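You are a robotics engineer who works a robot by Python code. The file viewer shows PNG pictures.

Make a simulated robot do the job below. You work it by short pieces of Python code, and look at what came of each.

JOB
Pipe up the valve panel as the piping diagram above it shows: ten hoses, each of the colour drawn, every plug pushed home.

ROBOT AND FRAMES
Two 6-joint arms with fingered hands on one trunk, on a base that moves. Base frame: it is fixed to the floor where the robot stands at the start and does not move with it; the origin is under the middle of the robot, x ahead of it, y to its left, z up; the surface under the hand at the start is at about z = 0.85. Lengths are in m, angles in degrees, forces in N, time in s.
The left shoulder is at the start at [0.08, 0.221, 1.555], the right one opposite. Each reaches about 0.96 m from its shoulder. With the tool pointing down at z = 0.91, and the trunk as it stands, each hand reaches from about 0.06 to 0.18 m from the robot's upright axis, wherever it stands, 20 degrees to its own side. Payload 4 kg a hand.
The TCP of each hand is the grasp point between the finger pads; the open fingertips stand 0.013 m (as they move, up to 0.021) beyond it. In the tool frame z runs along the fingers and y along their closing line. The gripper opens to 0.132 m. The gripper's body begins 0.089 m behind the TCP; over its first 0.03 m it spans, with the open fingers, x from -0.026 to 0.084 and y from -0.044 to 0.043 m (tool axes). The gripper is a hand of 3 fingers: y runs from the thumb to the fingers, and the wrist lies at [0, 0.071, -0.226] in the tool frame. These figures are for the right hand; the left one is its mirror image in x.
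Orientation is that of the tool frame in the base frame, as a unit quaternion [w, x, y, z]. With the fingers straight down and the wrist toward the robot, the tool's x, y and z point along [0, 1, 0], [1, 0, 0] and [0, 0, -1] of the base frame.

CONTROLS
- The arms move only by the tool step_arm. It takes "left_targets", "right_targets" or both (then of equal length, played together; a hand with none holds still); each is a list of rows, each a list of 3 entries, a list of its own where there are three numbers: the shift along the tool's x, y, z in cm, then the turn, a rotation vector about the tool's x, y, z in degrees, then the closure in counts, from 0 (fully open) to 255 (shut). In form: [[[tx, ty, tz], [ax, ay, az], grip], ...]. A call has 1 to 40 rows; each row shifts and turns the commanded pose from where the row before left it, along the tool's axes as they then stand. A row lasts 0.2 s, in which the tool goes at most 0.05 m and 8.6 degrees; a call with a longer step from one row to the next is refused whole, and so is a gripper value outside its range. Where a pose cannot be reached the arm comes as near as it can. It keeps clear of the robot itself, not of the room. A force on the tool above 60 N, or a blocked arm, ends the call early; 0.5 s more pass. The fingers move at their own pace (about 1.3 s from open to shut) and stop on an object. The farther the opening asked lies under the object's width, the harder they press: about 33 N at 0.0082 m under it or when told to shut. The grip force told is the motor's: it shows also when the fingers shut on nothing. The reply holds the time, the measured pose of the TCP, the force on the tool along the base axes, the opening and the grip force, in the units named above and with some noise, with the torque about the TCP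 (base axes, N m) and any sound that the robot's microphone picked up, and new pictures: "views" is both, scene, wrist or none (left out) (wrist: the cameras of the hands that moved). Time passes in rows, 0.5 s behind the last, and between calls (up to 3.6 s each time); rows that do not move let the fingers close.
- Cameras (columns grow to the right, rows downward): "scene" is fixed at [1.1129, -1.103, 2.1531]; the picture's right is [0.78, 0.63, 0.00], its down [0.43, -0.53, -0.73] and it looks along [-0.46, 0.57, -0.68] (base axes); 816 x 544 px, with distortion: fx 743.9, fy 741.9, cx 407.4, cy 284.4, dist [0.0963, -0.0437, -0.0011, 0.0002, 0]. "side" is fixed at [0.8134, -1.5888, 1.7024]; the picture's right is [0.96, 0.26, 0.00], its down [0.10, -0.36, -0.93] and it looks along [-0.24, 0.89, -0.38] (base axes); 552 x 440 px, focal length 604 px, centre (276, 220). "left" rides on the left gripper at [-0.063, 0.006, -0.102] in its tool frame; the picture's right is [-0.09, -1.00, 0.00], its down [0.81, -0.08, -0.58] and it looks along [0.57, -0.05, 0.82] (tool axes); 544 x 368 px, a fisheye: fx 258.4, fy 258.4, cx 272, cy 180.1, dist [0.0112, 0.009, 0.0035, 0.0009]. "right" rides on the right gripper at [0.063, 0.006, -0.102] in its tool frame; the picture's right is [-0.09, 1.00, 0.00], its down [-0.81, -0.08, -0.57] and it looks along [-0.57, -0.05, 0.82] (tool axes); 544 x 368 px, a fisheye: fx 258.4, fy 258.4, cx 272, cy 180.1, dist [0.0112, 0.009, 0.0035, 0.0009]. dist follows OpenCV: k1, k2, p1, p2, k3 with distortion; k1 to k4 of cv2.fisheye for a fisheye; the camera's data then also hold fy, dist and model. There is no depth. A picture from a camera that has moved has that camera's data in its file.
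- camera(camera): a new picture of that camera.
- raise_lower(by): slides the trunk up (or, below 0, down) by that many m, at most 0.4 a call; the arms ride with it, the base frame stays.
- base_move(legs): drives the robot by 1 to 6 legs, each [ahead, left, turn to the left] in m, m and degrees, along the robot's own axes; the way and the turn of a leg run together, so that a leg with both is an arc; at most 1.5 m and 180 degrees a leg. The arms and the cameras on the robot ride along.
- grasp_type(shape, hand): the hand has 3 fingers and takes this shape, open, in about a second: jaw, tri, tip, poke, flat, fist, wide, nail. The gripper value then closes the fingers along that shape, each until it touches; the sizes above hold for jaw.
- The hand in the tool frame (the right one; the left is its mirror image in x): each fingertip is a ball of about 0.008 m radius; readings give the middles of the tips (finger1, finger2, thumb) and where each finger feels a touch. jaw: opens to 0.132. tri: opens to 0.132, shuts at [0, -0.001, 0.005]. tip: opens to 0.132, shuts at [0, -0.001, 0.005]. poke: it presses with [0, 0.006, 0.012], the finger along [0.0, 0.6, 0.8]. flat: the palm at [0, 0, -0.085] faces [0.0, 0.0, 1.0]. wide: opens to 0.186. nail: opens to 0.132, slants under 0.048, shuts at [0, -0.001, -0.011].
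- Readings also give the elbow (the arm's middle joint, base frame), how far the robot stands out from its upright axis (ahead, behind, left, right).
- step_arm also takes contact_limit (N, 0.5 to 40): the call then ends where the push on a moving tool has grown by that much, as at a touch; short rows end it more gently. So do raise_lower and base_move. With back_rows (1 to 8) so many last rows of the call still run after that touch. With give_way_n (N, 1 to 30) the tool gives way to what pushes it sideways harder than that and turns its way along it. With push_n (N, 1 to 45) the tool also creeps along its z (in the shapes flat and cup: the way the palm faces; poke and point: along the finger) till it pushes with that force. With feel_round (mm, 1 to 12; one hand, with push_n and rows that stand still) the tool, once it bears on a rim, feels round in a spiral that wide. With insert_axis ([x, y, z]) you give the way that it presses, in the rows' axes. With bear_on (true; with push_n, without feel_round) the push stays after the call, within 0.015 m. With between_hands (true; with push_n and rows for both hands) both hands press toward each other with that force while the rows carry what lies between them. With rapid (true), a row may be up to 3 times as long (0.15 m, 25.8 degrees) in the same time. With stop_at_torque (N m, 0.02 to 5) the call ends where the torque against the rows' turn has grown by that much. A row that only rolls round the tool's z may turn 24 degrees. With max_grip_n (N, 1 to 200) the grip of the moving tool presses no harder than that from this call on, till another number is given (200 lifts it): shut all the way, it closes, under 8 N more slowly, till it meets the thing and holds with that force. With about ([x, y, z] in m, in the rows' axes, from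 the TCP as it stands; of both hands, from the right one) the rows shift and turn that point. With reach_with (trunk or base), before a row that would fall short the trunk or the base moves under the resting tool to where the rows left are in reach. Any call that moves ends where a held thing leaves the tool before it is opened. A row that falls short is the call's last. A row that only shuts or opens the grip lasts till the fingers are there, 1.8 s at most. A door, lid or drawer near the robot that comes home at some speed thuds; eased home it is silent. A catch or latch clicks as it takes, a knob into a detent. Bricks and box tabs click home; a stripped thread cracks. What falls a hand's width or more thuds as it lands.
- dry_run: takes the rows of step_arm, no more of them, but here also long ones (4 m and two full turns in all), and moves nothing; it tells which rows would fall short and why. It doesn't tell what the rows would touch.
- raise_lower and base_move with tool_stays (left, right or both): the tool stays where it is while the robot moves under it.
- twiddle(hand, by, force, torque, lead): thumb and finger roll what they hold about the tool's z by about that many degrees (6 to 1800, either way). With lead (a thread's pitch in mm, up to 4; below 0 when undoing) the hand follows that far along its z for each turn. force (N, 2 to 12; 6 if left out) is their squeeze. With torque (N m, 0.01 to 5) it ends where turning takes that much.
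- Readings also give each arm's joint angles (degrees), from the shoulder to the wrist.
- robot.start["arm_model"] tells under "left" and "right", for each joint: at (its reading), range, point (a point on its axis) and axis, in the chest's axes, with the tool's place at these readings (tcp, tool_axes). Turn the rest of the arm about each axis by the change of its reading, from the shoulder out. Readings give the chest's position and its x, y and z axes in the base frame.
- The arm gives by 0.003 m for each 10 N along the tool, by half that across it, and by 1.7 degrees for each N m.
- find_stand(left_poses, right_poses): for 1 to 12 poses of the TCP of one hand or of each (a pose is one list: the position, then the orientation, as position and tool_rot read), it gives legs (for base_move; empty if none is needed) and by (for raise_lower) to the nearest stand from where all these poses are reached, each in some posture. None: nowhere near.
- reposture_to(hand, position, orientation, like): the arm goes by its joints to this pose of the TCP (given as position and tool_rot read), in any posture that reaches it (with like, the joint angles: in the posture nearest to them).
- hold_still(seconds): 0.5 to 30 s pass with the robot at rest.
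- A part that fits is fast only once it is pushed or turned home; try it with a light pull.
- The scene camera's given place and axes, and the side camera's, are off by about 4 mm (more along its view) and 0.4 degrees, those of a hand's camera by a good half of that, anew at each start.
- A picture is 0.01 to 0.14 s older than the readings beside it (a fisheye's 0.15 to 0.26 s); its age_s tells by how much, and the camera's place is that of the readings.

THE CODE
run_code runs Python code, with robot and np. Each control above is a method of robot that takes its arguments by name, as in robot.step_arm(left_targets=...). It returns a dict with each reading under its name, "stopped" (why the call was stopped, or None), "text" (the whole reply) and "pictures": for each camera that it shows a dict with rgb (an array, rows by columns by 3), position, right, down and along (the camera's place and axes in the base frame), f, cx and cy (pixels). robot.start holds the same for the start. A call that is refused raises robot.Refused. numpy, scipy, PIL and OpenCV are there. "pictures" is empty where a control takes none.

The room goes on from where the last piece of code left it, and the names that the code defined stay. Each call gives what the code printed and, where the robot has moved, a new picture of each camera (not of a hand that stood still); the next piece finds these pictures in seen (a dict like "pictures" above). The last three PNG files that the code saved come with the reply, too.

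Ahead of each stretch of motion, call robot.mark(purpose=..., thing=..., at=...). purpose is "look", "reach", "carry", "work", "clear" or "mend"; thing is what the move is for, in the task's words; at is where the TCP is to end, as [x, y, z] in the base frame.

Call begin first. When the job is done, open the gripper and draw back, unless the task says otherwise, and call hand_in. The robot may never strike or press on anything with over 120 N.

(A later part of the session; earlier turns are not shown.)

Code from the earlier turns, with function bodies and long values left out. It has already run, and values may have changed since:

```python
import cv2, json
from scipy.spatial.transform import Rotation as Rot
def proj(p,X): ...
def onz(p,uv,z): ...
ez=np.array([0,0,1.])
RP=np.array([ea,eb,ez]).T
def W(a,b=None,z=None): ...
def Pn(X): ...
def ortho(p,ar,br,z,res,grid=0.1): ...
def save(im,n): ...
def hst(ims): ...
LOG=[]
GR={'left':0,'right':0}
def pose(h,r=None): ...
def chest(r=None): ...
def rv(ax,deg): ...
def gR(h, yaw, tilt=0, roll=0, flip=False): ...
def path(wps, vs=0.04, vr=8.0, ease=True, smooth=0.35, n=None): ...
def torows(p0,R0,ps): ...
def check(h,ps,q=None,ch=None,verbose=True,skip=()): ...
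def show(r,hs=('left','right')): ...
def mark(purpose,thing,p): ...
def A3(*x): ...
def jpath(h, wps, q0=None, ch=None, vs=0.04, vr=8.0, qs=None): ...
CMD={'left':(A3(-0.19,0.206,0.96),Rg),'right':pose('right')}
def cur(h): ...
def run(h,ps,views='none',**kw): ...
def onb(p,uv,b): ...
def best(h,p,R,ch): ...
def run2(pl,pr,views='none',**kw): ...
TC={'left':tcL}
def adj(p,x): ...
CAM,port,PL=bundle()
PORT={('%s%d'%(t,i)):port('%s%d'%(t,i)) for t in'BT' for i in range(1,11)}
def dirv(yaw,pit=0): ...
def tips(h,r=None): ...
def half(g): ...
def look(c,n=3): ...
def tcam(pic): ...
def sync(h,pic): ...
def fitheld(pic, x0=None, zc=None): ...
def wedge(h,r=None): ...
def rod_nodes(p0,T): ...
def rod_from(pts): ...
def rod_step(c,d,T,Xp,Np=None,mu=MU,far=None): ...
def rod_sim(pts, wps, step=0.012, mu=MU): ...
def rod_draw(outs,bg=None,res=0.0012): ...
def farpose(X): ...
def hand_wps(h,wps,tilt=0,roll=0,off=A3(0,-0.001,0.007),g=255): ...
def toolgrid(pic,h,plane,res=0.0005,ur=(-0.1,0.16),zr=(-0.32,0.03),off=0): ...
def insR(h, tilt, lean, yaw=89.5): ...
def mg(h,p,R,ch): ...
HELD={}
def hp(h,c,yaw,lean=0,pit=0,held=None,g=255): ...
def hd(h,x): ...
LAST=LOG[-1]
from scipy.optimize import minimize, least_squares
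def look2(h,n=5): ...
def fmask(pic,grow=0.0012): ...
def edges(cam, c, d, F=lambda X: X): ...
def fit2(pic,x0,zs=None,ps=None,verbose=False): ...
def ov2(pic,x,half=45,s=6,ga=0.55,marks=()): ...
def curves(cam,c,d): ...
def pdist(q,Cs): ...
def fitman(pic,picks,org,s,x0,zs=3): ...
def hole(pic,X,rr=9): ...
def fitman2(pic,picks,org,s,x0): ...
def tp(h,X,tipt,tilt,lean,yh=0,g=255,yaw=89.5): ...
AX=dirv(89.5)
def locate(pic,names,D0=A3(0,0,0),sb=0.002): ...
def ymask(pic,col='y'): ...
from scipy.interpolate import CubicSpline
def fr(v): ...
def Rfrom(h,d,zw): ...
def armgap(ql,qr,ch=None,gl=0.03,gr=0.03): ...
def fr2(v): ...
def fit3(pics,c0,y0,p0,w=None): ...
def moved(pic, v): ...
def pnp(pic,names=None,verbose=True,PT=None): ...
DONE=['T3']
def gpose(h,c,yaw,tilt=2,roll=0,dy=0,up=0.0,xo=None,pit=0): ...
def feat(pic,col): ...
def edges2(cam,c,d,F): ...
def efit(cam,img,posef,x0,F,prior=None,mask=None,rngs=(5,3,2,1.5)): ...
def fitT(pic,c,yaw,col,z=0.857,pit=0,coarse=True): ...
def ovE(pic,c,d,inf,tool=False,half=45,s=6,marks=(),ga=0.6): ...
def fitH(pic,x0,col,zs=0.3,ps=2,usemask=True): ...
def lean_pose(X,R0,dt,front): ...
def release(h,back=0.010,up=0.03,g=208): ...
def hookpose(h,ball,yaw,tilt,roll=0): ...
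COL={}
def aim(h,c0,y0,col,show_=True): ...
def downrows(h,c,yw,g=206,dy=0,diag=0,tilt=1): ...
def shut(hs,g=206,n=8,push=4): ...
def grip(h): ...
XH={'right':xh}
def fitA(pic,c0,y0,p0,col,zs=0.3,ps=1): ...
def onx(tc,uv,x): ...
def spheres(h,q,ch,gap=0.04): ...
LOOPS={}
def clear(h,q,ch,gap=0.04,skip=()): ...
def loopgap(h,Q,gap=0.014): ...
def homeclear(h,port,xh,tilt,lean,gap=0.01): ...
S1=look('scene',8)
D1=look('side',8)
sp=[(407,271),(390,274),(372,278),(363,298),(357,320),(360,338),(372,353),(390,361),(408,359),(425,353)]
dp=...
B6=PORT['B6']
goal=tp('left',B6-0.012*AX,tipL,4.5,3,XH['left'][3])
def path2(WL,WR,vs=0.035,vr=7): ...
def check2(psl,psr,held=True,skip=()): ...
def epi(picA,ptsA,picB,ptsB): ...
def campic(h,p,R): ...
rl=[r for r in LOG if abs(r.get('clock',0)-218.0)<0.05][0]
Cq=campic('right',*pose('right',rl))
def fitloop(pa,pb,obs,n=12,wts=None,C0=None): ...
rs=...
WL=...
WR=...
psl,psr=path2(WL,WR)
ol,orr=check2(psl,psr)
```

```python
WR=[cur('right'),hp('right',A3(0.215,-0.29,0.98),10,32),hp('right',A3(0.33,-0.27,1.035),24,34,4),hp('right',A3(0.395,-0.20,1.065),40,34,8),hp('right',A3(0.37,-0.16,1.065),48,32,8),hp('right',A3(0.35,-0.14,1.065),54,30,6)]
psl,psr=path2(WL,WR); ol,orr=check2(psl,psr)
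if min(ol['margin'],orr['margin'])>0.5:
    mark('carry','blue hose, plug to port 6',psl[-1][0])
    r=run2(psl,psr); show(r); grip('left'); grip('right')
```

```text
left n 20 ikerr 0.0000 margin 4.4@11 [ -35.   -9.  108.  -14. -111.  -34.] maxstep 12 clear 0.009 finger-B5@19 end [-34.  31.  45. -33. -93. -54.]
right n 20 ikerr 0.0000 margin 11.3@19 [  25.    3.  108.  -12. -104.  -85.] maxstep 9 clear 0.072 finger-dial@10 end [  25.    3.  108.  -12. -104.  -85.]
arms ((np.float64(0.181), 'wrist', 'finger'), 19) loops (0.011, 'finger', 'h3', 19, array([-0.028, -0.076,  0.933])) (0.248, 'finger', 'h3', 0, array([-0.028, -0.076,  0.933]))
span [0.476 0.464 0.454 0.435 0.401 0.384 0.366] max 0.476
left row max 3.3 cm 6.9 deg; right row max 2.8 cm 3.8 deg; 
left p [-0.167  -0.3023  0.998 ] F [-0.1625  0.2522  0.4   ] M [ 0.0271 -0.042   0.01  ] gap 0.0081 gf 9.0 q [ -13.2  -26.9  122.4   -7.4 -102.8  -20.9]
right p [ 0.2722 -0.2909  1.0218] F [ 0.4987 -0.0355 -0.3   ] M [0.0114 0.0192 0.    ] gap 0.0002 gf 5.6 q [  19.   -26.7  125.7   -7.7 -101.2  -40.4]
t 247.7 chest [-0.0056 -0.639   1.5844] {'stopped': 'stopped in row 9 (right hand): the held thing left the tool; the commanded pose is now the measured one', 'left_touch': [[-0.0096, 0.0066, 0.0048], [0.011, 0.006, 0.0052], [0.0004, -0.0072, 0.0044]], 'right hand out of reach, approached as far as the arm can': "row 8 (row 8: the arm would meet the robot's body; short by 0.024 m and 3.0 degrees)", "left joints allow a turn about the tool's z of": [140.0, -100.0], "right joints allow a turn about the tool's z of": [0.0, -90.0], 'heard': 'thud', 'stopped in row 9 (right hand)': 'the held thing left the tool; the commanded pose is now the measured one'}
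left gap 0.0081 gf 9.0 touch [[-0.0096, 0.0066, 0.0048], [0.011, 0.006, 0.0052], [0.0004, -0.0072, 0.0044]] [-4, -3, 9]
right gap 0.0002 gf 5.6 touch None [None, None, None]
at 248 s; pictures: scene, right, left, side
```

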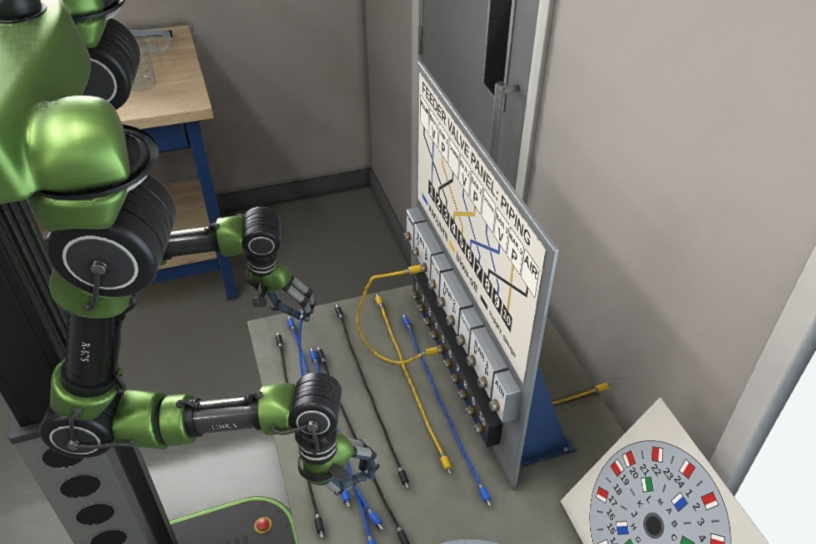

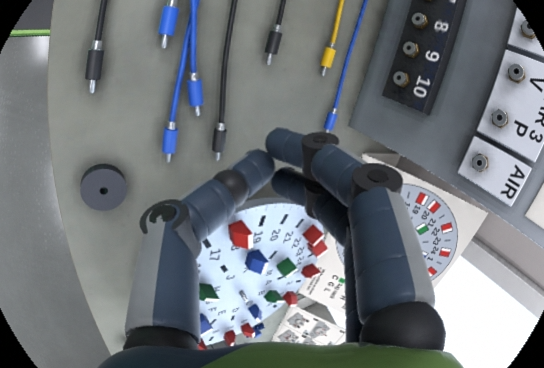

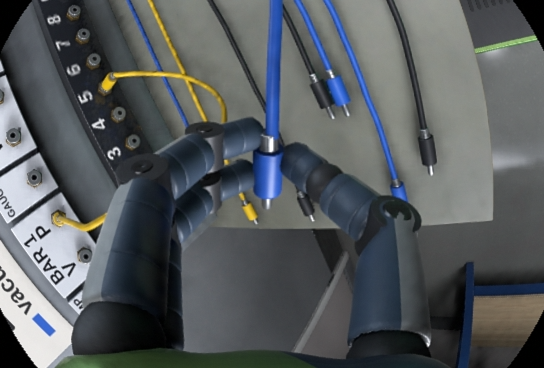

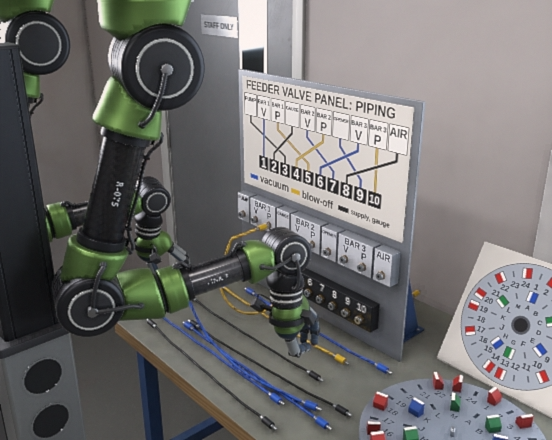

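```python
GR['right']=255; Rr=look2('right'); sync('right',Rr); L=look2('left'); sync('left',L); S1=look('scene',8)
xh,inf=fitH(L,XH['left'],'b'); print(xh,inf['bloom'])
save(ortho(Rr,(0.05,0.42),(-0.42,-0.05),0.856,0.0005,0.05),'a.png')
save(ortho(S1,(-0.35,0.4),(-0.45,0.0),0.856,0.0006,0.05),'b.png')
c,yw,inf=fitT(Rr,Pn(onz(Rr,(195,93),0.857)),0,'b'); print(c,yw,inf['rms'])
```

```text
[ 7.0601 -0.2396  3.5762 -3.448   4.0696] 0.38
[ 0.2722 -0.2751  0.857 ] 15.26134165475668 0.2
at 248 s; pictures: a.png, b.png
```

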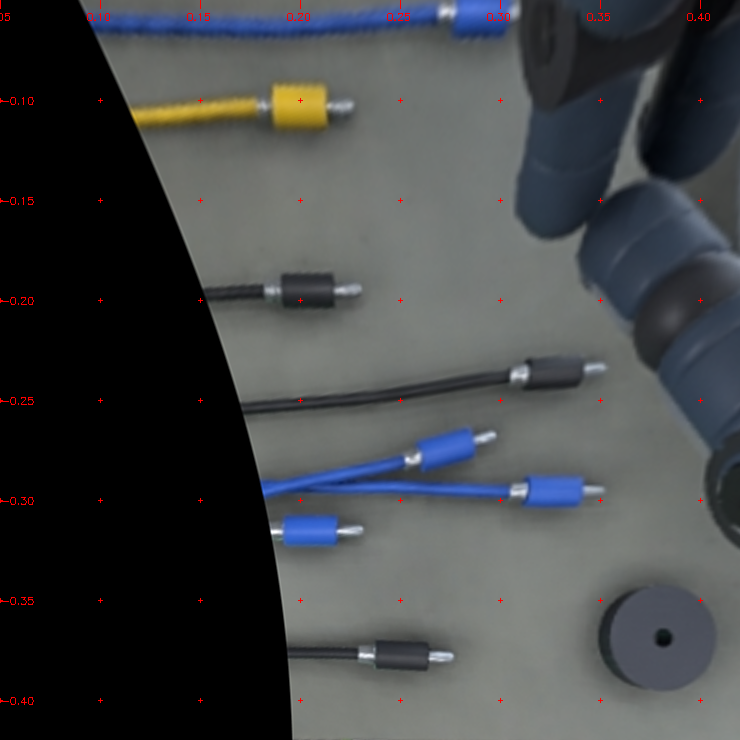

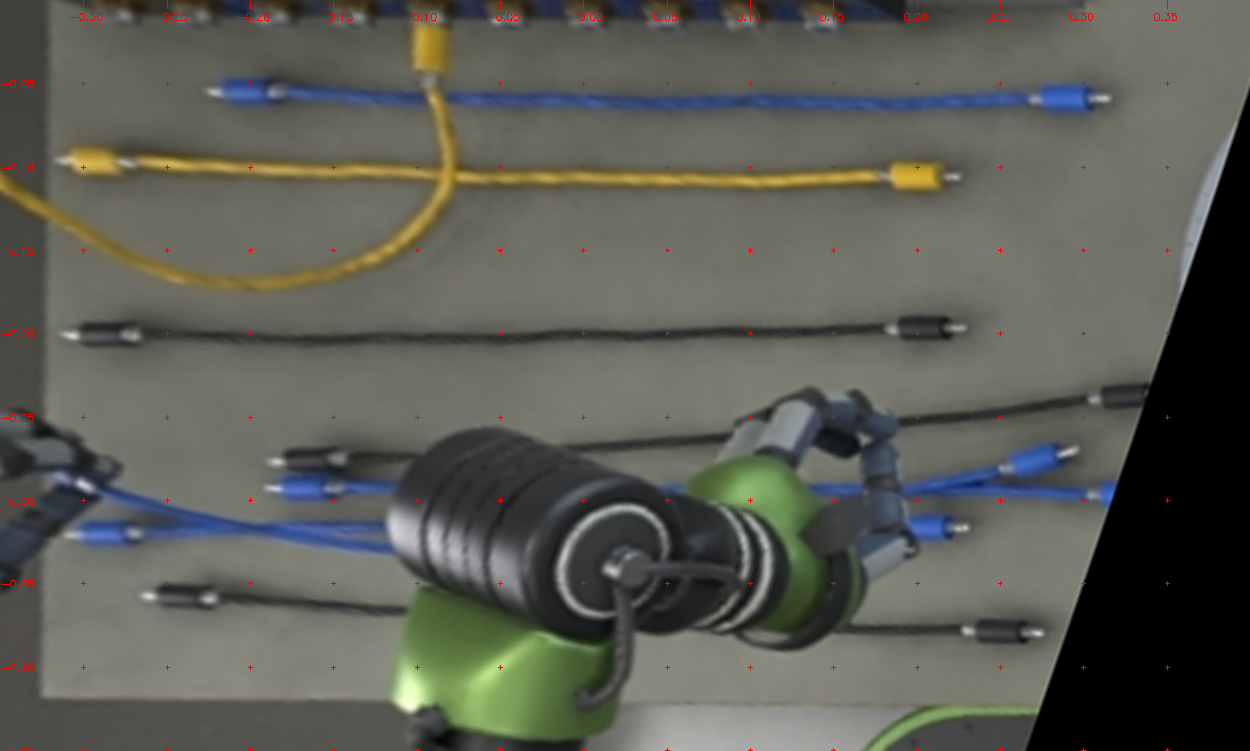

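```python
def dry2(psl=None,psr=None):
    kw={}; n=max(len(p) for p in(psl,psr) if p)
    for h,p in(('left',psl),('right',psr)):
        if p: kw[h+'_targets']=torows(*CMD[h],p+[p[-1]]*(n-len(p)))[:40]
    t=robot.dry_run(**kw)['text']; ok='fall short' not in t and 'out of reach' not in t and 'would' not in t
    print('dry:',t.split('\n')[0][:300] if ok else t[:900]); return ok
for tl,ro in((1,1),(1,4),(-3,1),(4,1)):
    print(tl,ro,[np.round(best('right',gpose('right',c,yw,tl,ro,up=u)[0],gR('right',yw,tl,ro),chest())) for u in(0.003,0.02)])
pg,Rg=gpose('right',c,yw,1,8,xo=-0.012); hov=(pg+A3(0,0,0.026),Rg,225)
ps=jpath('right',[cur('right'),hov]); o=check('right',ps); dry2(psr=ps)
```

```text
1 1 [array([   6.,   -2.,   78.,  -15., -113.,  -21.]), array([   6.,   -3.,   82.,  -15., -116.,  -22.])]
1 4 [array([   6.,   -4.,   81.,  -14., -110.,  -22.]), array([   6.,   -5.,   85.,  -14., -113.,  -22.])]
-3 1 [array([   8.,   -1.,   77.,  -13., -113.,  -25.]), array([   8.,   -2.,   81.,  -13., -116.,  -26.])]
4 1 [array([   4.,   -3.,   79.,  -16., -112.,  -18.]), array([   4.,   -3.,   83.,  -16., -115.,  -19.])]
right n 6 ikerr 0.0000 margin 4.6@5 [  10.   -6.   88.  -15. -110.  -26.] maxstep 10 clear 0.050 finger-weight@5 end [  10.   -6.   88.  -15. -110.  -26.]
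dry: every row is in reach
at 248 s; pictures: scene, side
```

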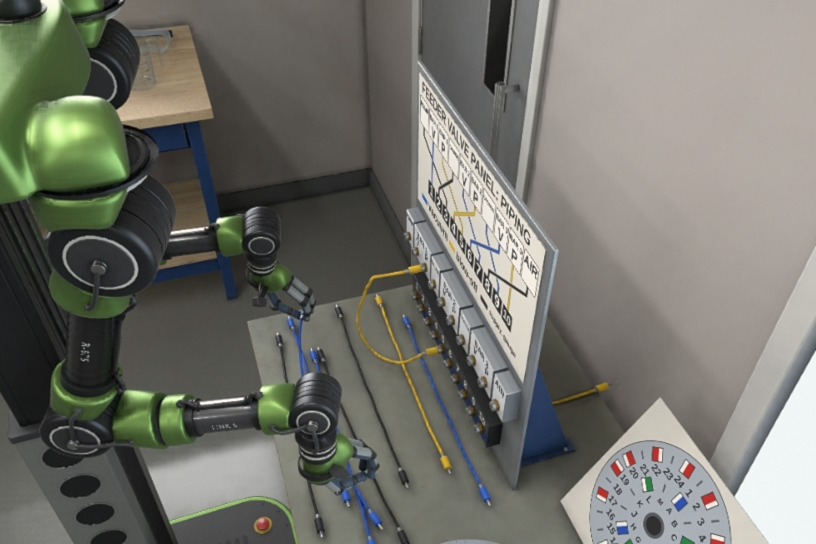

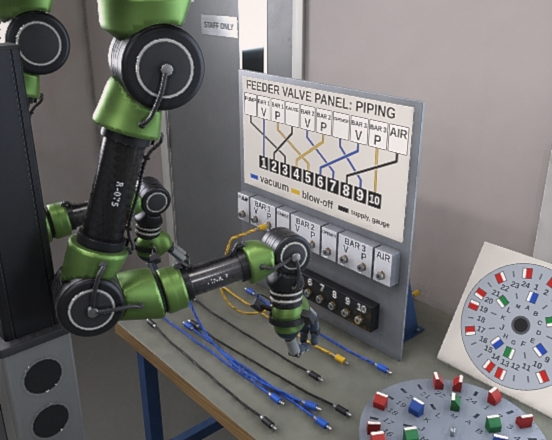

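```python
mark('mend','blue hose, fallen plug',hov[0])
r=run2([cur('left')],ps,max_grip_n=12); show(r,['right']); grip('left')
```

```text
right p [ 0.2826 -0.2689  0.8868] F [-0.2765  0.0598  0.2   ] M [-0.0217  0.0336  0.    ] gap 0.0153 gf 0.1 q [  10.3   -6.7   88.3  -14.5 -110.1  -25.9]
t 250.5 chest [-0.0062 -0.6372  1.585 ] {'stopped': None, 'left_touch': [[-0.0098, 0.0058, 0.005], [0.0111, 0.0069, 0.0049], [0.0001, -0.0066, 0.0044]], "left joints allow a turn about the tool's z of": [140.0, -100.0], "right joints allow a turn about the tool's z of": [200.0, -140.0]}
left gap 0.0078 gf 12.0 touch [[-0.0098, 0.0058, 0.005], [0.0111, 0.0069, 0.0049], [0.0001, -0.0066, 0.0044]] [-2, -7, 8]
at 251 s; pictures: scene, right, side
```

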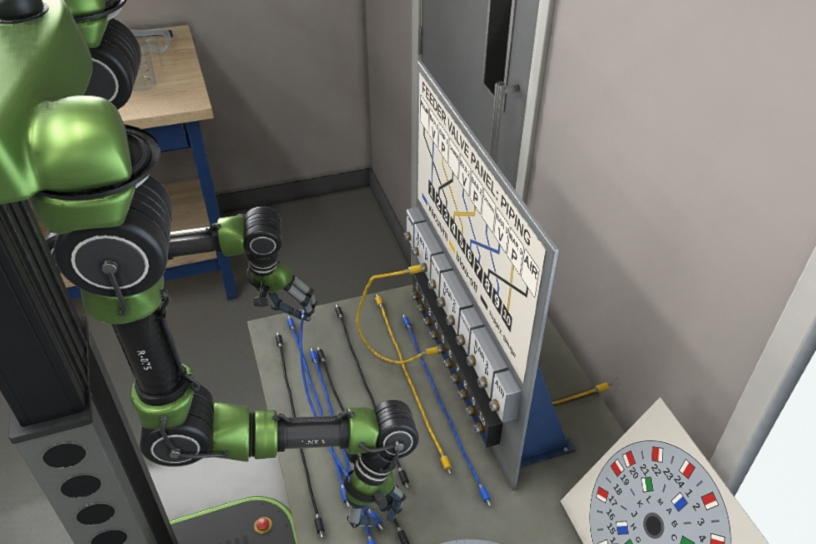

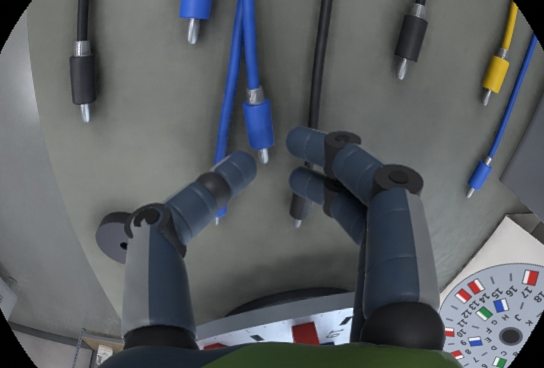

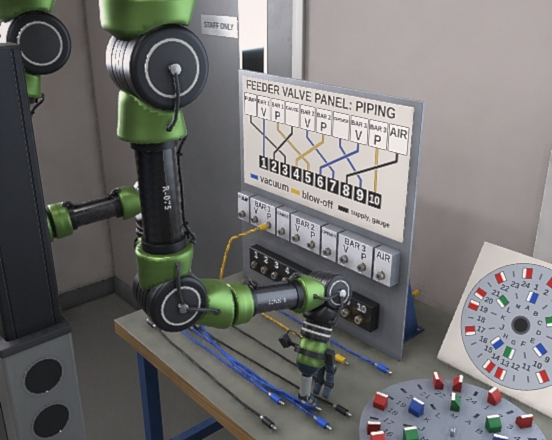

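```python
c,yw,im=aim('right',c,yw,'b'); Rr=look2('right')
im2=ortho(Rr,(0.22,0.36),(-0.33,-0.21),0.856,0.0002,0.02)
d=dirv(yw); n=dirv(yw-90)
def mk(X,col,r=0.008): cv2.circle(im2,(int((X[0]-0.22)/0.0002),int((-0.21-X[1])/0.0002)),int(r/0.0002),col,1)
for s,lt,lf,col in((0.022,0.0125,0.017,(255,0,0)),(0.022,0.0185,0.02,(255,255,0)),(-0.006,0.018,0.02,(0,255,0))):
    mk(c+s*d+lt*n,col); mk(c+(s+0.012)*d-lf*n,col); mk(c+(s-0.012)*d-lf*n,col)
save(hst([im,im2]),'a.png')
```

```text
right plug [ 0.2712 -0.2751  0.857 ] 15.8 bloom 0.41 rms 0.33 tool [12.8 -6.8 28.9]
at 251 s; pictures: a.png
```

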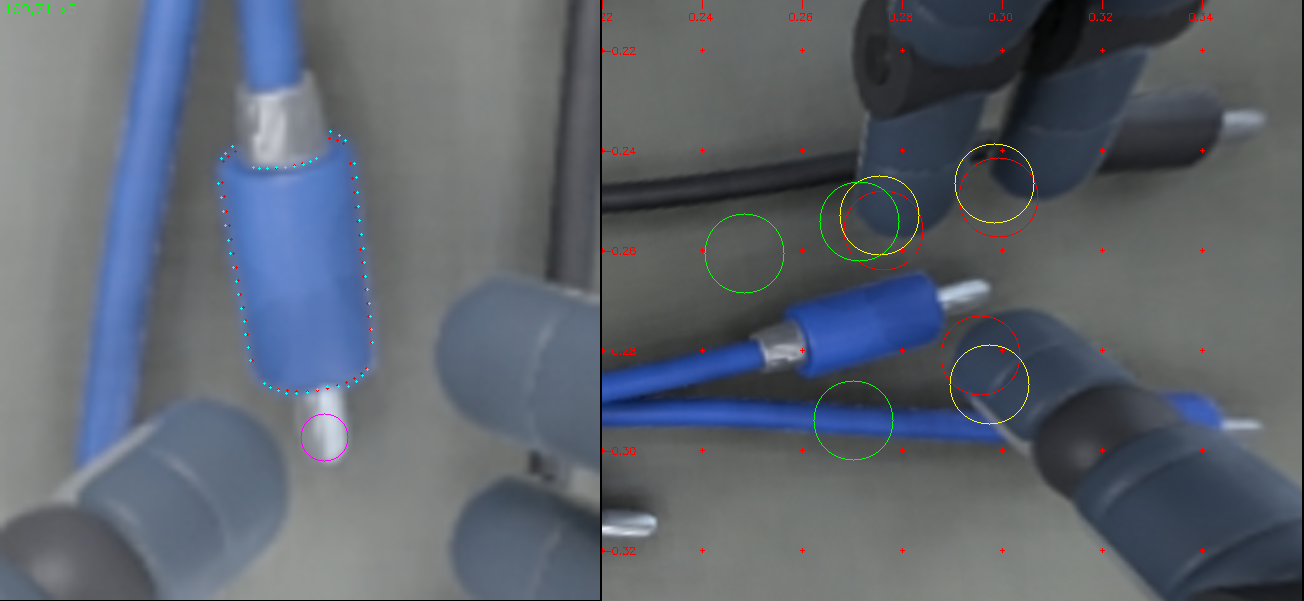

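```python
def sp_(s,lt,lf,up):
    p,R=gpose('right',c,yw,1,1.5,dy=(lf-lt)/-2*-1*0+(lt-lf)/2+0.0005,up=up,xo=-s); hf=(lt+lf)/2
    return (p,R,255*(1-(2*hf-0.016)/0.132))
w0=sp_(0.024,0.0125,0.0155,0.012); w1=sp_(0.024,0.0125,0.0155,0.0048); w2=sp_(0.020,0.018,0.017,0.0045); w3=sp_(-0.006,0.018,0.018,0.0045)
for w in(w1,w2,w3): hf=half(w[2]); print(round(w[2]),[np.round(w[0]+w[1]@A3(x_,y_,0.005),4) for x_,y_ in((0,-hf),(-0.012,hf))])
ps=path([cur('right'),w0],vs=0.008,ease=False)+path([w0,w1],vs=0.004,ease=False)+[w1]+path([w1,w2],vs=0.003,ease=False)+path([w2,w3],vs=0.006,ease=False)
o=check('right',ps)
if dry2(psr=ps):
    mark('mend','blue hose, fallen plug',w3[0]); r=run('right',ps,contact_limit=6); show(r,['right']); print(tips('right'),wedge('right'))
```

```text
232 [array([ 0.2977, -0.2807,  0.8619]), array([ 0.3017, -0.2505,  0.8628])]
218 [array([ 0.2954, -0.287 ,  0.8614]), array([ 0.2974, -0.2501,  0.8625])]
216 [array([ 0.2703, -0.2941,  0.8609]), array([ 0.2721, -0.2562,  0.8621])]
right n 13 ikerr 0.0000 margin 2.5@2 [  10.   -1.   79.  -18. -112.  -27.] maxstep 3 clear 0.039 finger-weight@4 end [   6.   -3.   79.  -15. -112.  -22.]
dry: every row is in reach
right p [ 0.2674 -0.2768  0.8658] F [ 0.523  -0.2578  1.4   ] M [ 0.0133 -0.039   0.02  ] gap 0.0197 gf 0.0 q [   6.2   -3.1   79.8  -14.7 -112.6  -22.3]
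t 253.8 chest [-0.0062 -0.6372  1.585 ] {'stopped': None, 'left_touch': [[-0.0098, 0.0063, 0.0056], [0.0109, 0.007, 0.0046], [0.0002, -0.0073, 0.0044]], "right joints allow a turn about the tool's z of": [200.0, -150.0]}
[[ 0.2507 -0.2623  0.8605]
 [ 0.2737 -0.2568  0.8616]
 [ 0.2736 -0.2946  0.8617]] [None, None, None]
at 254 s; pictures: scene, right, side
```

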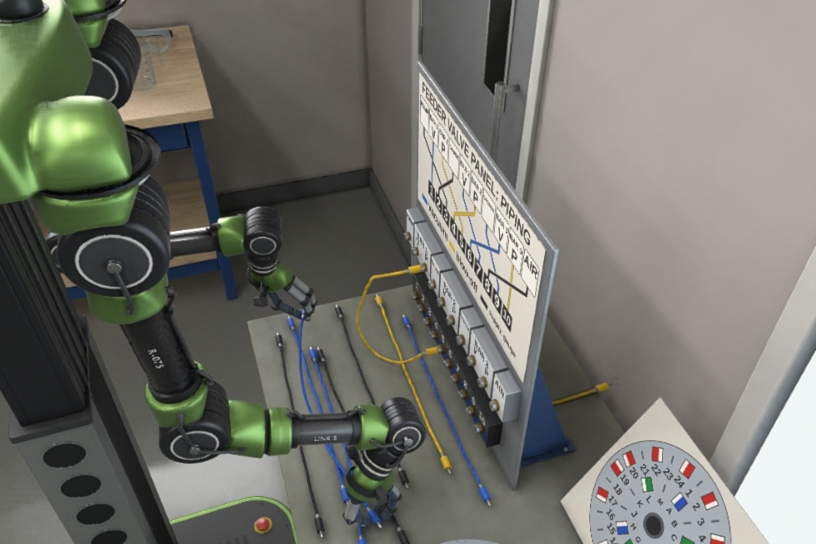

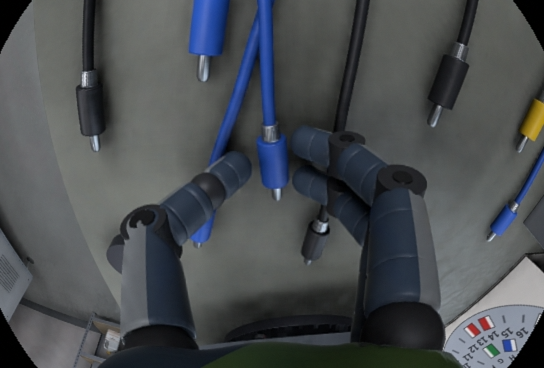

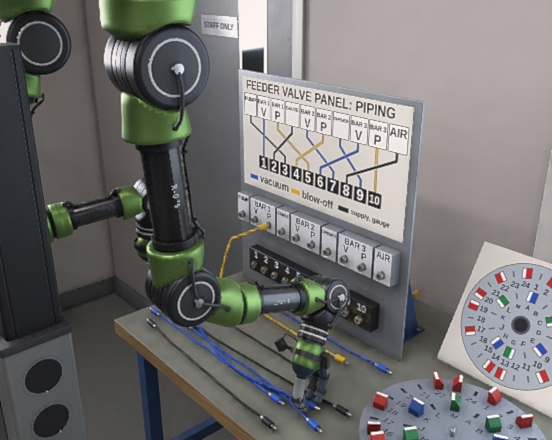

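```python
c,yw,im=aim('right',c,yw,'b'); save(im,'a.png')
```

```text
right plug [ 0.2659 -0.277   0.857 ] 15.6 bloom 0.51 rms 0.39 tool [0.2 0.3 7.7]
at 254 s; pictures: a.png
```

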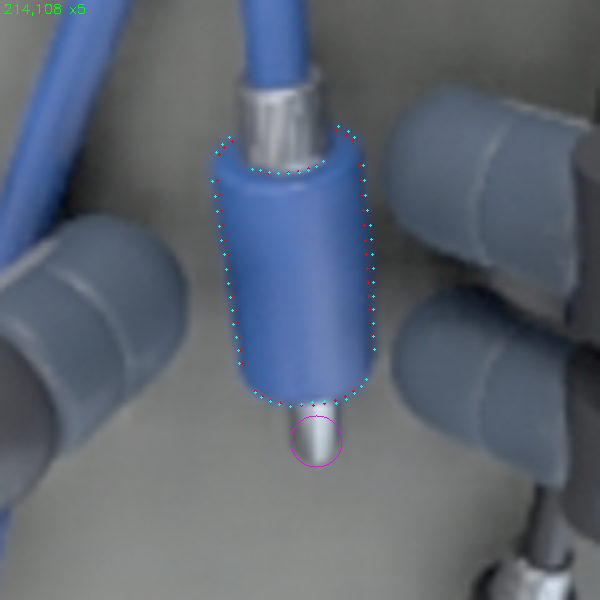

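```python
pt,Rt=CMD['right']; p1=pt+Rt[:,0]*0.0055+A3(0,0,0.0005)
r=run('right',[((pt+p1)/2,Rt,215),(p1,Rt,215)])
r=shut(['right'],n=10); grip('right'); p0,R0=CMD['right']
Rl=rv(dirv(yw),4)@R0
r=run('right',path([cur('right'),(p0+A3(-0.003,0.001,0.014),Rl,255)],vs=0.006,ease=False),max_grip_n=14); grip('right')
Rr=look2('right'); xh,inf=fitH(Rr,[-6,0,7.5,-4,1],'b'); print(xh,inf['bloom'],inf['rms'])
save(ovE(Rr,*hd('right',xh),inf,True,half=60,s=6),'a.png')
```

```text
right gap 0.0103 gf 10.5 touch [[0.0095, 0.0046, 0.0049], [-0.0113, 0.0049, 0.0061], [0.0002, -0.0088, 0.0062]] [-8, 13, 36]
right gap 0.0093 gf 9.8 touch [[0.0085, 0.0048, 0.0049], [-0.0101, 0.0048, 0.0055], [-0.0008, -0.0072, 0.0037]] [-9, 7, -5]
[-6.5748 -2.0563  7.4191 -5.4021  0.9466] 0.48 0.34
at 258 s; pictures: scene, right, side, a.png
```

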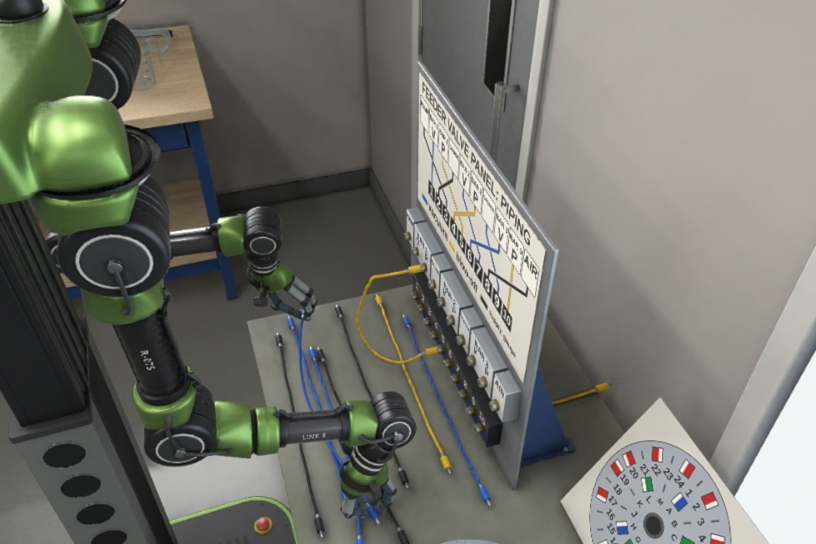

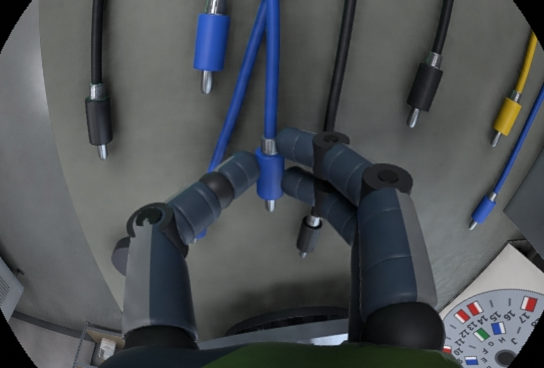

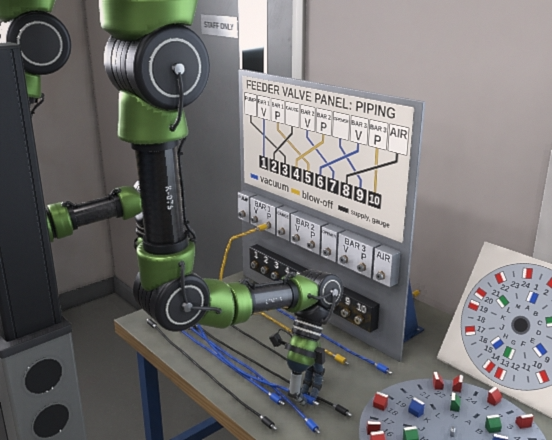

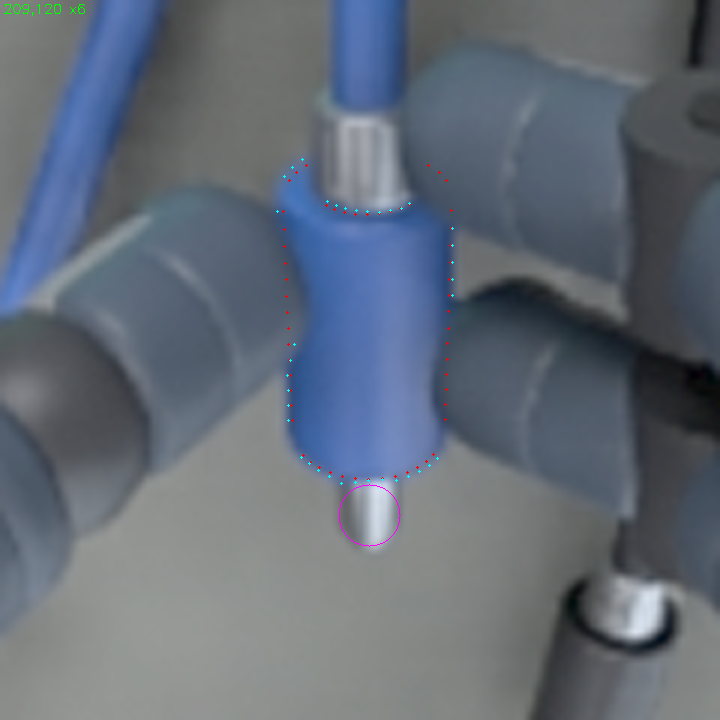

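```python
sync('right',Rr); XH['right']=xh; HELD['right']=hd('right',xh)
L=look2('left'); sync('left',L); xl,inf=fitH(L,XH['left'],'b'); print(xl); XH['left']=xl; HELD['left']=hd('left',xl); cc,dd=HELD['left']; tipL=cc+0.026*dd
goal=tp('left',B6-0.012*AX,tipL,4.5,3,xl[3])
WL=[cur('left'),hp('left',A3(-0.11,-0.28,1.0),132,26),hp('left',A3(0.015,-0.20,0.975),100,18),hp('left',A3(0.02,-0.125,0.94),90,5,1),goal]
WR=[cur('right'),hp('right',A3(0.29,-0.245,0.95),28,18,3),hp('right',A3(0.365,-0.18,1.04),48,26,6),hp('right',A3(0.35,-0.15,1.055),55,26,6),hp('right',A3(0.33,-0.135,1.06),60,24,5)]
psl,psr=path2(WL,WR,vs=0.03,vr=6); ol,orr=check2(psl,psr)
if min(ol['margin'],orr['margin'])>0.5 and dry2(psl,psr):
    mark('carry','blue hose, plug to port 6',psl[-1][0])
    r=run2(psl,psr); show(r); grip('left'); grip('right')
```

```text
[ 7.1461  0.0052  3.5935 -3.3191  3.4994]
left n 18 ikerr 0.0000 margin 3.2@7 [ -32.  -10.  110.  -14. -112.  -34.] maxstep 10 clear 0.008 finger-B5@17 end [-34.  30.  46. -34. -93. -55.]
right n 18 ikerr 0.0000 margin 3.6@0 [   6.   -7.   87.  -14. -111.  -23.] maxstep 7 clear 0.050 finger-dial@8 end [  19.    4.  107.  -18. -104.  -87.]
arms ((np.float64(0.157), 'wrist', 'finger'), 17) loops (0.01, 'finger', 'h3', 17, array([-0.028, -0.076,  0.933])) (0.293, 'wrist', 'h3', 0, array([-0.028, -0.076,  0.933]))
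span [0.452 0.419 0.387 0.363 0.355 0.348] max 0.452
left row max 2.7 cm 6.1 deg; right row max 2.4 cm 5.4 deg; 
dry: every row is in reach
left p [ 0.0157 -0.0885  0.9365] F [-0.1139 -0.1924  0.5   ] M [ 0.0247 -0.0198  0.02  ] gap 0.0078 gf 12.0 q [-34.5  28.4  49.8 -33.7 -94.4 -56. ]
right p [ 0.3261 -0.1415  1.0662] F [-0.6799  0.8705 -0.1   ] M [ 0.0024 -0.0222  0.01  ] gap 0.0092 gf 9.8 q [  18.7    3.1  108.1  -17.8 -104.5  -87.5]
t 262.8 chest [-0.0042 -0.635   1.5849] {'stopped': None, 'left_touch': [[-0.0104, 0.0062, 0.0049], [0.0112, 0.0066, 0.0047], [-0.0005, -0.006, 0.0034]], 'right_touch': [[0.0088, 0.0049, 0.0057], [-0.0108, 0.0051, 0.0051], [-0.0007, -0.0081, 0.0041]], "left joints allow a turn about the tool's z of": [100.0, -240.0], "right joints allow a turn about the tool's z of": [10.0, -80.0]}
left gap 0.0078 gf 12.0 touch [[-0.0104, 0.0062, 0.0049], [0.0112, 0.0066, 0.0047], [-0.0005, -0.006, 0.0034]] [-3, -8, 0]
right gap 0.0092 gf 9.8 touch [[0.0088, 0.0049, 0.0057], [-0.0108, 0.0051, 0.0051], [-0.0007, -0.0081, 0.0041]] [0, 3, 3]
at 263 s; pictures: scene, right, left, side
```

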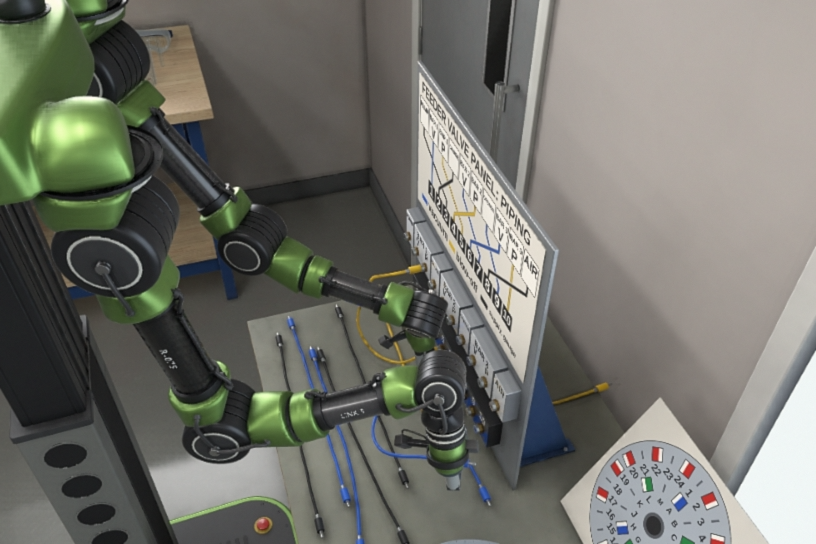

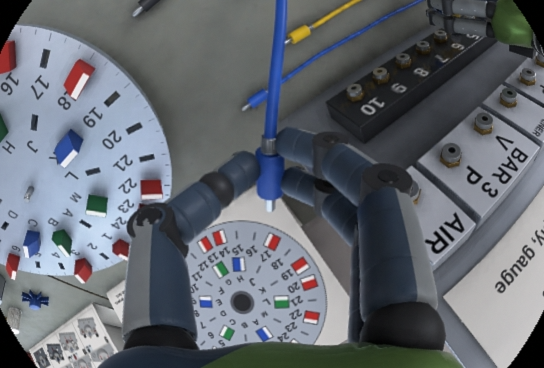

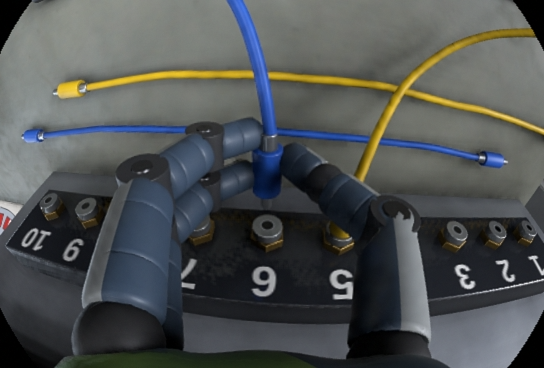

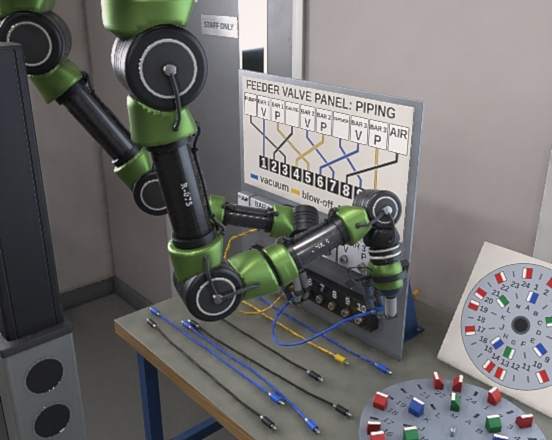

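```python
MS={}
def measure(h,port,z=None,names=None):
    P=look2(h); sync(h,P); Pp=pnp(P,names); pp_,Rp_=Pp['tcp']; x0=np.array(XH[h],float)
    if z is not None: x0[0]+=(z-x0[2])*0.6*(1 if h=='left' else -1); x0[2]=z
    xh,inf=fitH(P,x0,COL[h],ps=1.5); XH[h]=xh; cc,dd=HELD[h]=hd(h,xh); tipt=cc+0.026*dd
    Hh=onb(Pp,hole(Pp,PORT[port])[0],PORT[port][1]); e=pp_+Rp_@tipt-Hh; d=Rp_@dd
    print('held',np.round(xh,1),'bloom',inf['bloom'],'rms',inf['rms'],'hole',np.round((Hh-PORT[port])*1000,1),'tip-hole',np.round(e*1000,1),'yaw %.1f pitch %.1f'%(np.degrees(np.arctan2(d[1],d[0])),np.degrees(np.arcsin(d[2]))),'tilt %.1f'%np.degrees(np.arcsin(Rp_[1,2])))
    MS[h]=dict(e=e,tipt=tipt,dd=dd,yaw=np.degrees(np.arctan2(d[1],d[0])),tcp=P['tcp'],port=port)
    save(hst([ovE(Pp,pp_+Rp_@cc,d,inf,half=60,s=7,marks=[Hh])]),'a.png'); return e
def enter(h,dt=0,depth=0.008,lim=8,dz=0.0003):
    m=MS[h]; pt,Rt=m['tcp']; e=m['e']; dist=-(e@AX); tipt=m['tipt']; X0=pt+Rt@tipt-e+A3(0,0,dz)   # the hole, in the frame of the readings
    dy=np.clip(89.5-m['yaw'],-3,3); R1=rv(ez,dy)@Rt
    ss=np.r_[np.linspace(-dist,-0.003,max(2,int(dist/0.004)+1))[1:],np.arange(-0.001,depth+0.0001,0.0018)]
    ps=[]
    for s in ss:
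        R=rv(A3(1,0,0),dt*np.clip((s-0.003)/0.009,0,1))@R1; piv=tipt-max(s,0)*m['dd']; ps.append((X0+min(s,0)*AX-R@piv,R,255))
    m.update(X0=X0,R1=R1,dt=dt,s=ss[-1])
    mark('work','%s hose, push plug into %s'%(dict(b='blue',y='yellow',k='black')[COL[h]],LABEL[m['port']]),X0+0.013*AX-R1@tipt)
    r=run(h,ps,contact_limit=lim,max_grip_n=18); p,R=pose(h); m['got']=(p+R@tipt-X0)@AX
    print('enter: depth %.1f'%(m['got']*1000),'F',np.round(np.array(r[h+'_contact_force'])@RP,1),'M',np.round(np.array(r[h+'_moment'])@RP,2),'stopped' if r['stopped'] else '',r.get('heard')); grip(h); return r
def home(h,lim=14,extra=0.011):
    m=MS[h]; p0,R0=CMD[h]; F=np.array(LAST[h+'_contact_force'])@RP; front=m['tipt']-0.013*m['dd']; X=p0+R0@front+np.clip(F-AX*(F@AX),-4,4)*0.00012
    rest=m['dt']-np.degrees(Rot.from_matrix(R0@m['R1'].T).as_rotvec()[0]); togo=0.013-m['got']; n=int(np.ceil((togo+extra)/0.002))
    ps=[]
    for i in range(1,n+1):
        s=i*0.002; R=rv(A3(1,0,0),rest*min(1,s/max(togo*0.7,0.002)))@R0; ps.append((X+AX*s-R@front,R,255))
    r=run(h,ps,contact_limit=lim,max_grip_n=20); p,R=pose(h); m['got']=(p+R@m['tipt']-m['X0'])@AX
    print('home: depth %.1f'%(m['got']*1000),'F',np.round(np.array(r[h+'_contact_force'])@RP,1),'M',np.round(np.array(r[h+'_moment'])@RP,2),'stopped' if r['stopped'] else '','HEARD',r.get('heard')); grip(h)
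    if r.get('heard') and 'snap' in r['heard']: DONE.append(m['port'])
    return r
def shot(h,nm='a.png'):
    P=look2(h); xh,inf=fitH(P,XH[h],COL[h],ps=1.5); print('held',np.round(xh,1)); save(ovE(P,*hd(h,xh),None,True,half=55,s=8,ga=0.5),nm); return P
LABEL=dict(zip(['T%d'%i for i in range(1,11)],['PUMP','BAR 1 V','BAR 1 P','GAUGE','BAR 2 V','BAR 2 P','OPENER','BAR 3 V','BAR 3 P','AIR'])); LABEL.update({'B%d'%i:'port %d'%i for i in range(1,11)})
measure('left','B6',z=2.8)
```

```text
pnp [ 0.2 -0.4 -2.3] [-0.03 -0.03  0.01] sd [0.3 0.4 0.5] {'B1': (-0.0, 0.0), 'B2': (-0.0, -0.1), 'B3': (0.1, 0.0), 'B6': (0.0, -0.0), 'B9': (-0.1, -0.0), 'B10': (0.1, 0.0)}
held [ 6.1  0.4  2.8 -2.6  2.7] bloom 0.04 rms 0.25 hole [0. 0. 0.] tip-hole [  1.2 -13.9  -0.1] yaw 88.7 pitch 1.9 tilt 4.5
at 263 s; pictures: a.png
```

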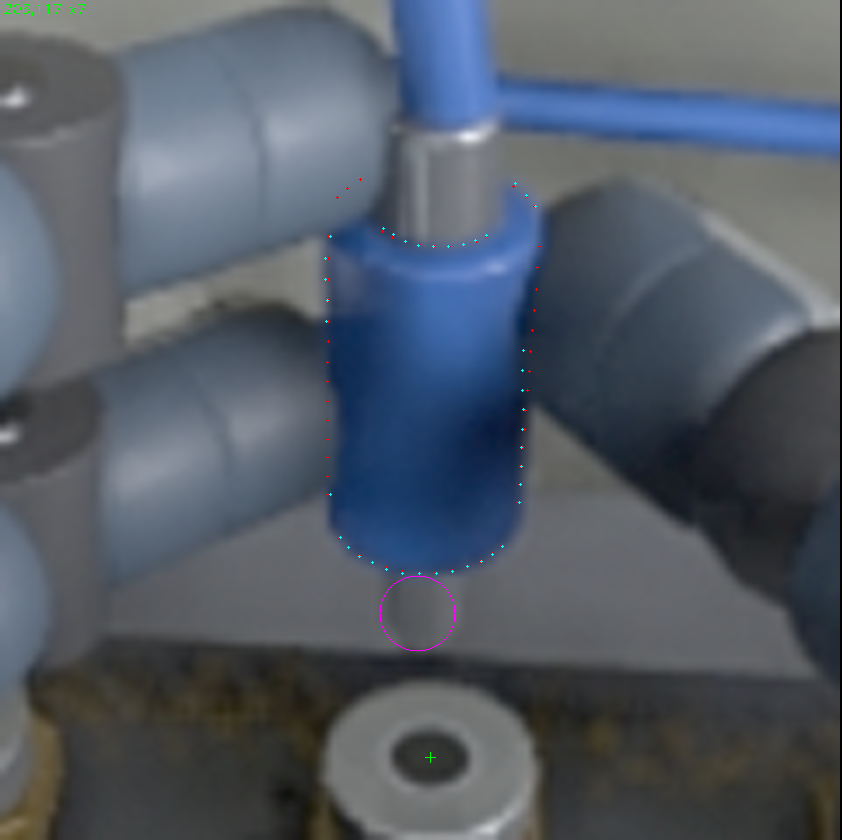

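```python
MS['left']['e'][0]-=0.0005; MS['left']['yaw']=89.5
r=enter('left',dt=2.2); P=shot('left')
```

```text
enter: depth 5.1 F [ 0.3 -5.9  0.6] M [ 0.   -0.02  0.03]  None
left gap 0.0088 gf 18.2 touch [[-0.0108, 0.0058, 0.0044], [0.011, 0.0063, 0.004], [0.0007, -0.0059, 0.0031]] [-8, -15, -6]
held [ 6.3  0.6  2.7 -2.3  0.4]
at 265 s; pictures: scene, left, side, a.png
```

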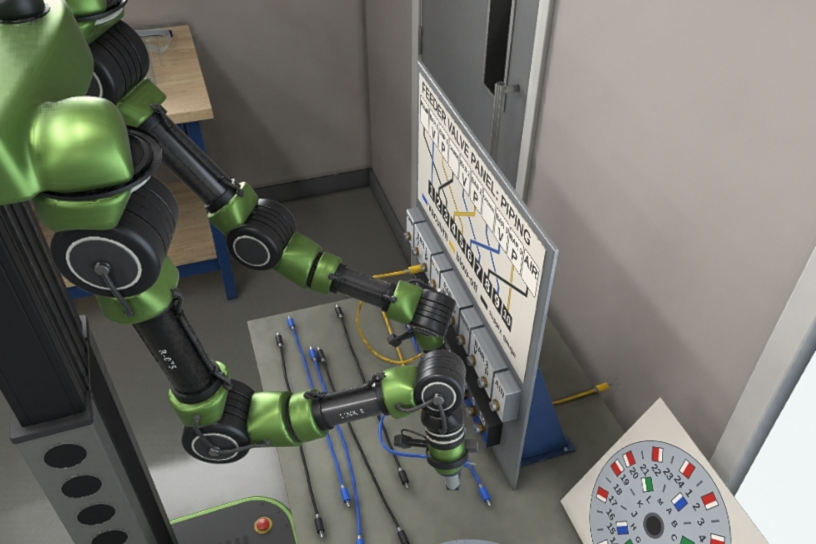

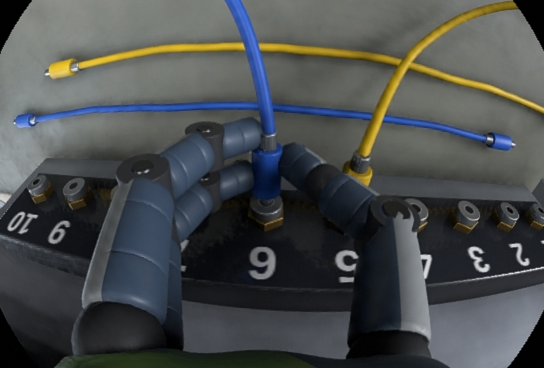

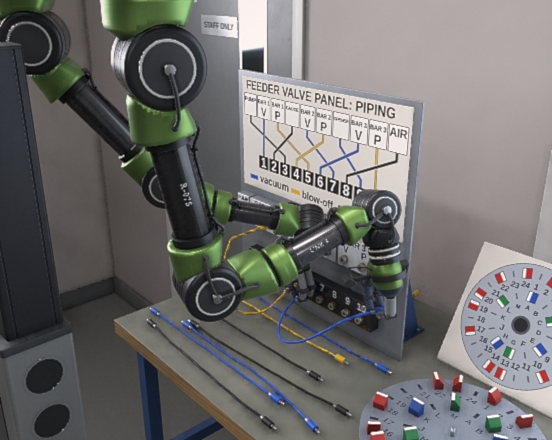

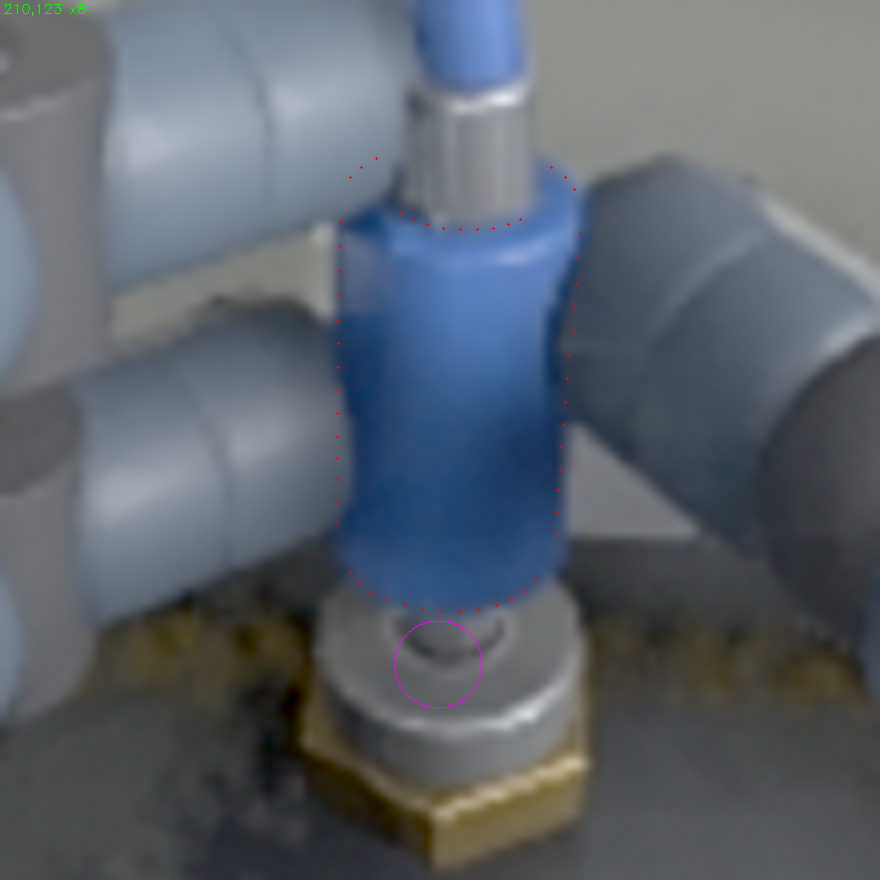

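```python
MS['left']['got']=0.004
r=home('left'); P=shot('left'); print(DONE)
```

```text
home: depth 7.3 F [-0.2 -7.1  2.5] M [0.01 0.02 0.03] stopped HEARD None
left gap 0.0088 gf 20.1 touch [[-0.0095, 0.006, 0.0056], [0.0115, 0.0068, 0.0042], [0.0003, -0.0058, 0.0031]] [4, -6, -6]
held [ 6.3  1.   2.7 -2.1 -0.1]
['T3', 'B5']
at 267 s; pictures: scene, side, a.png
```

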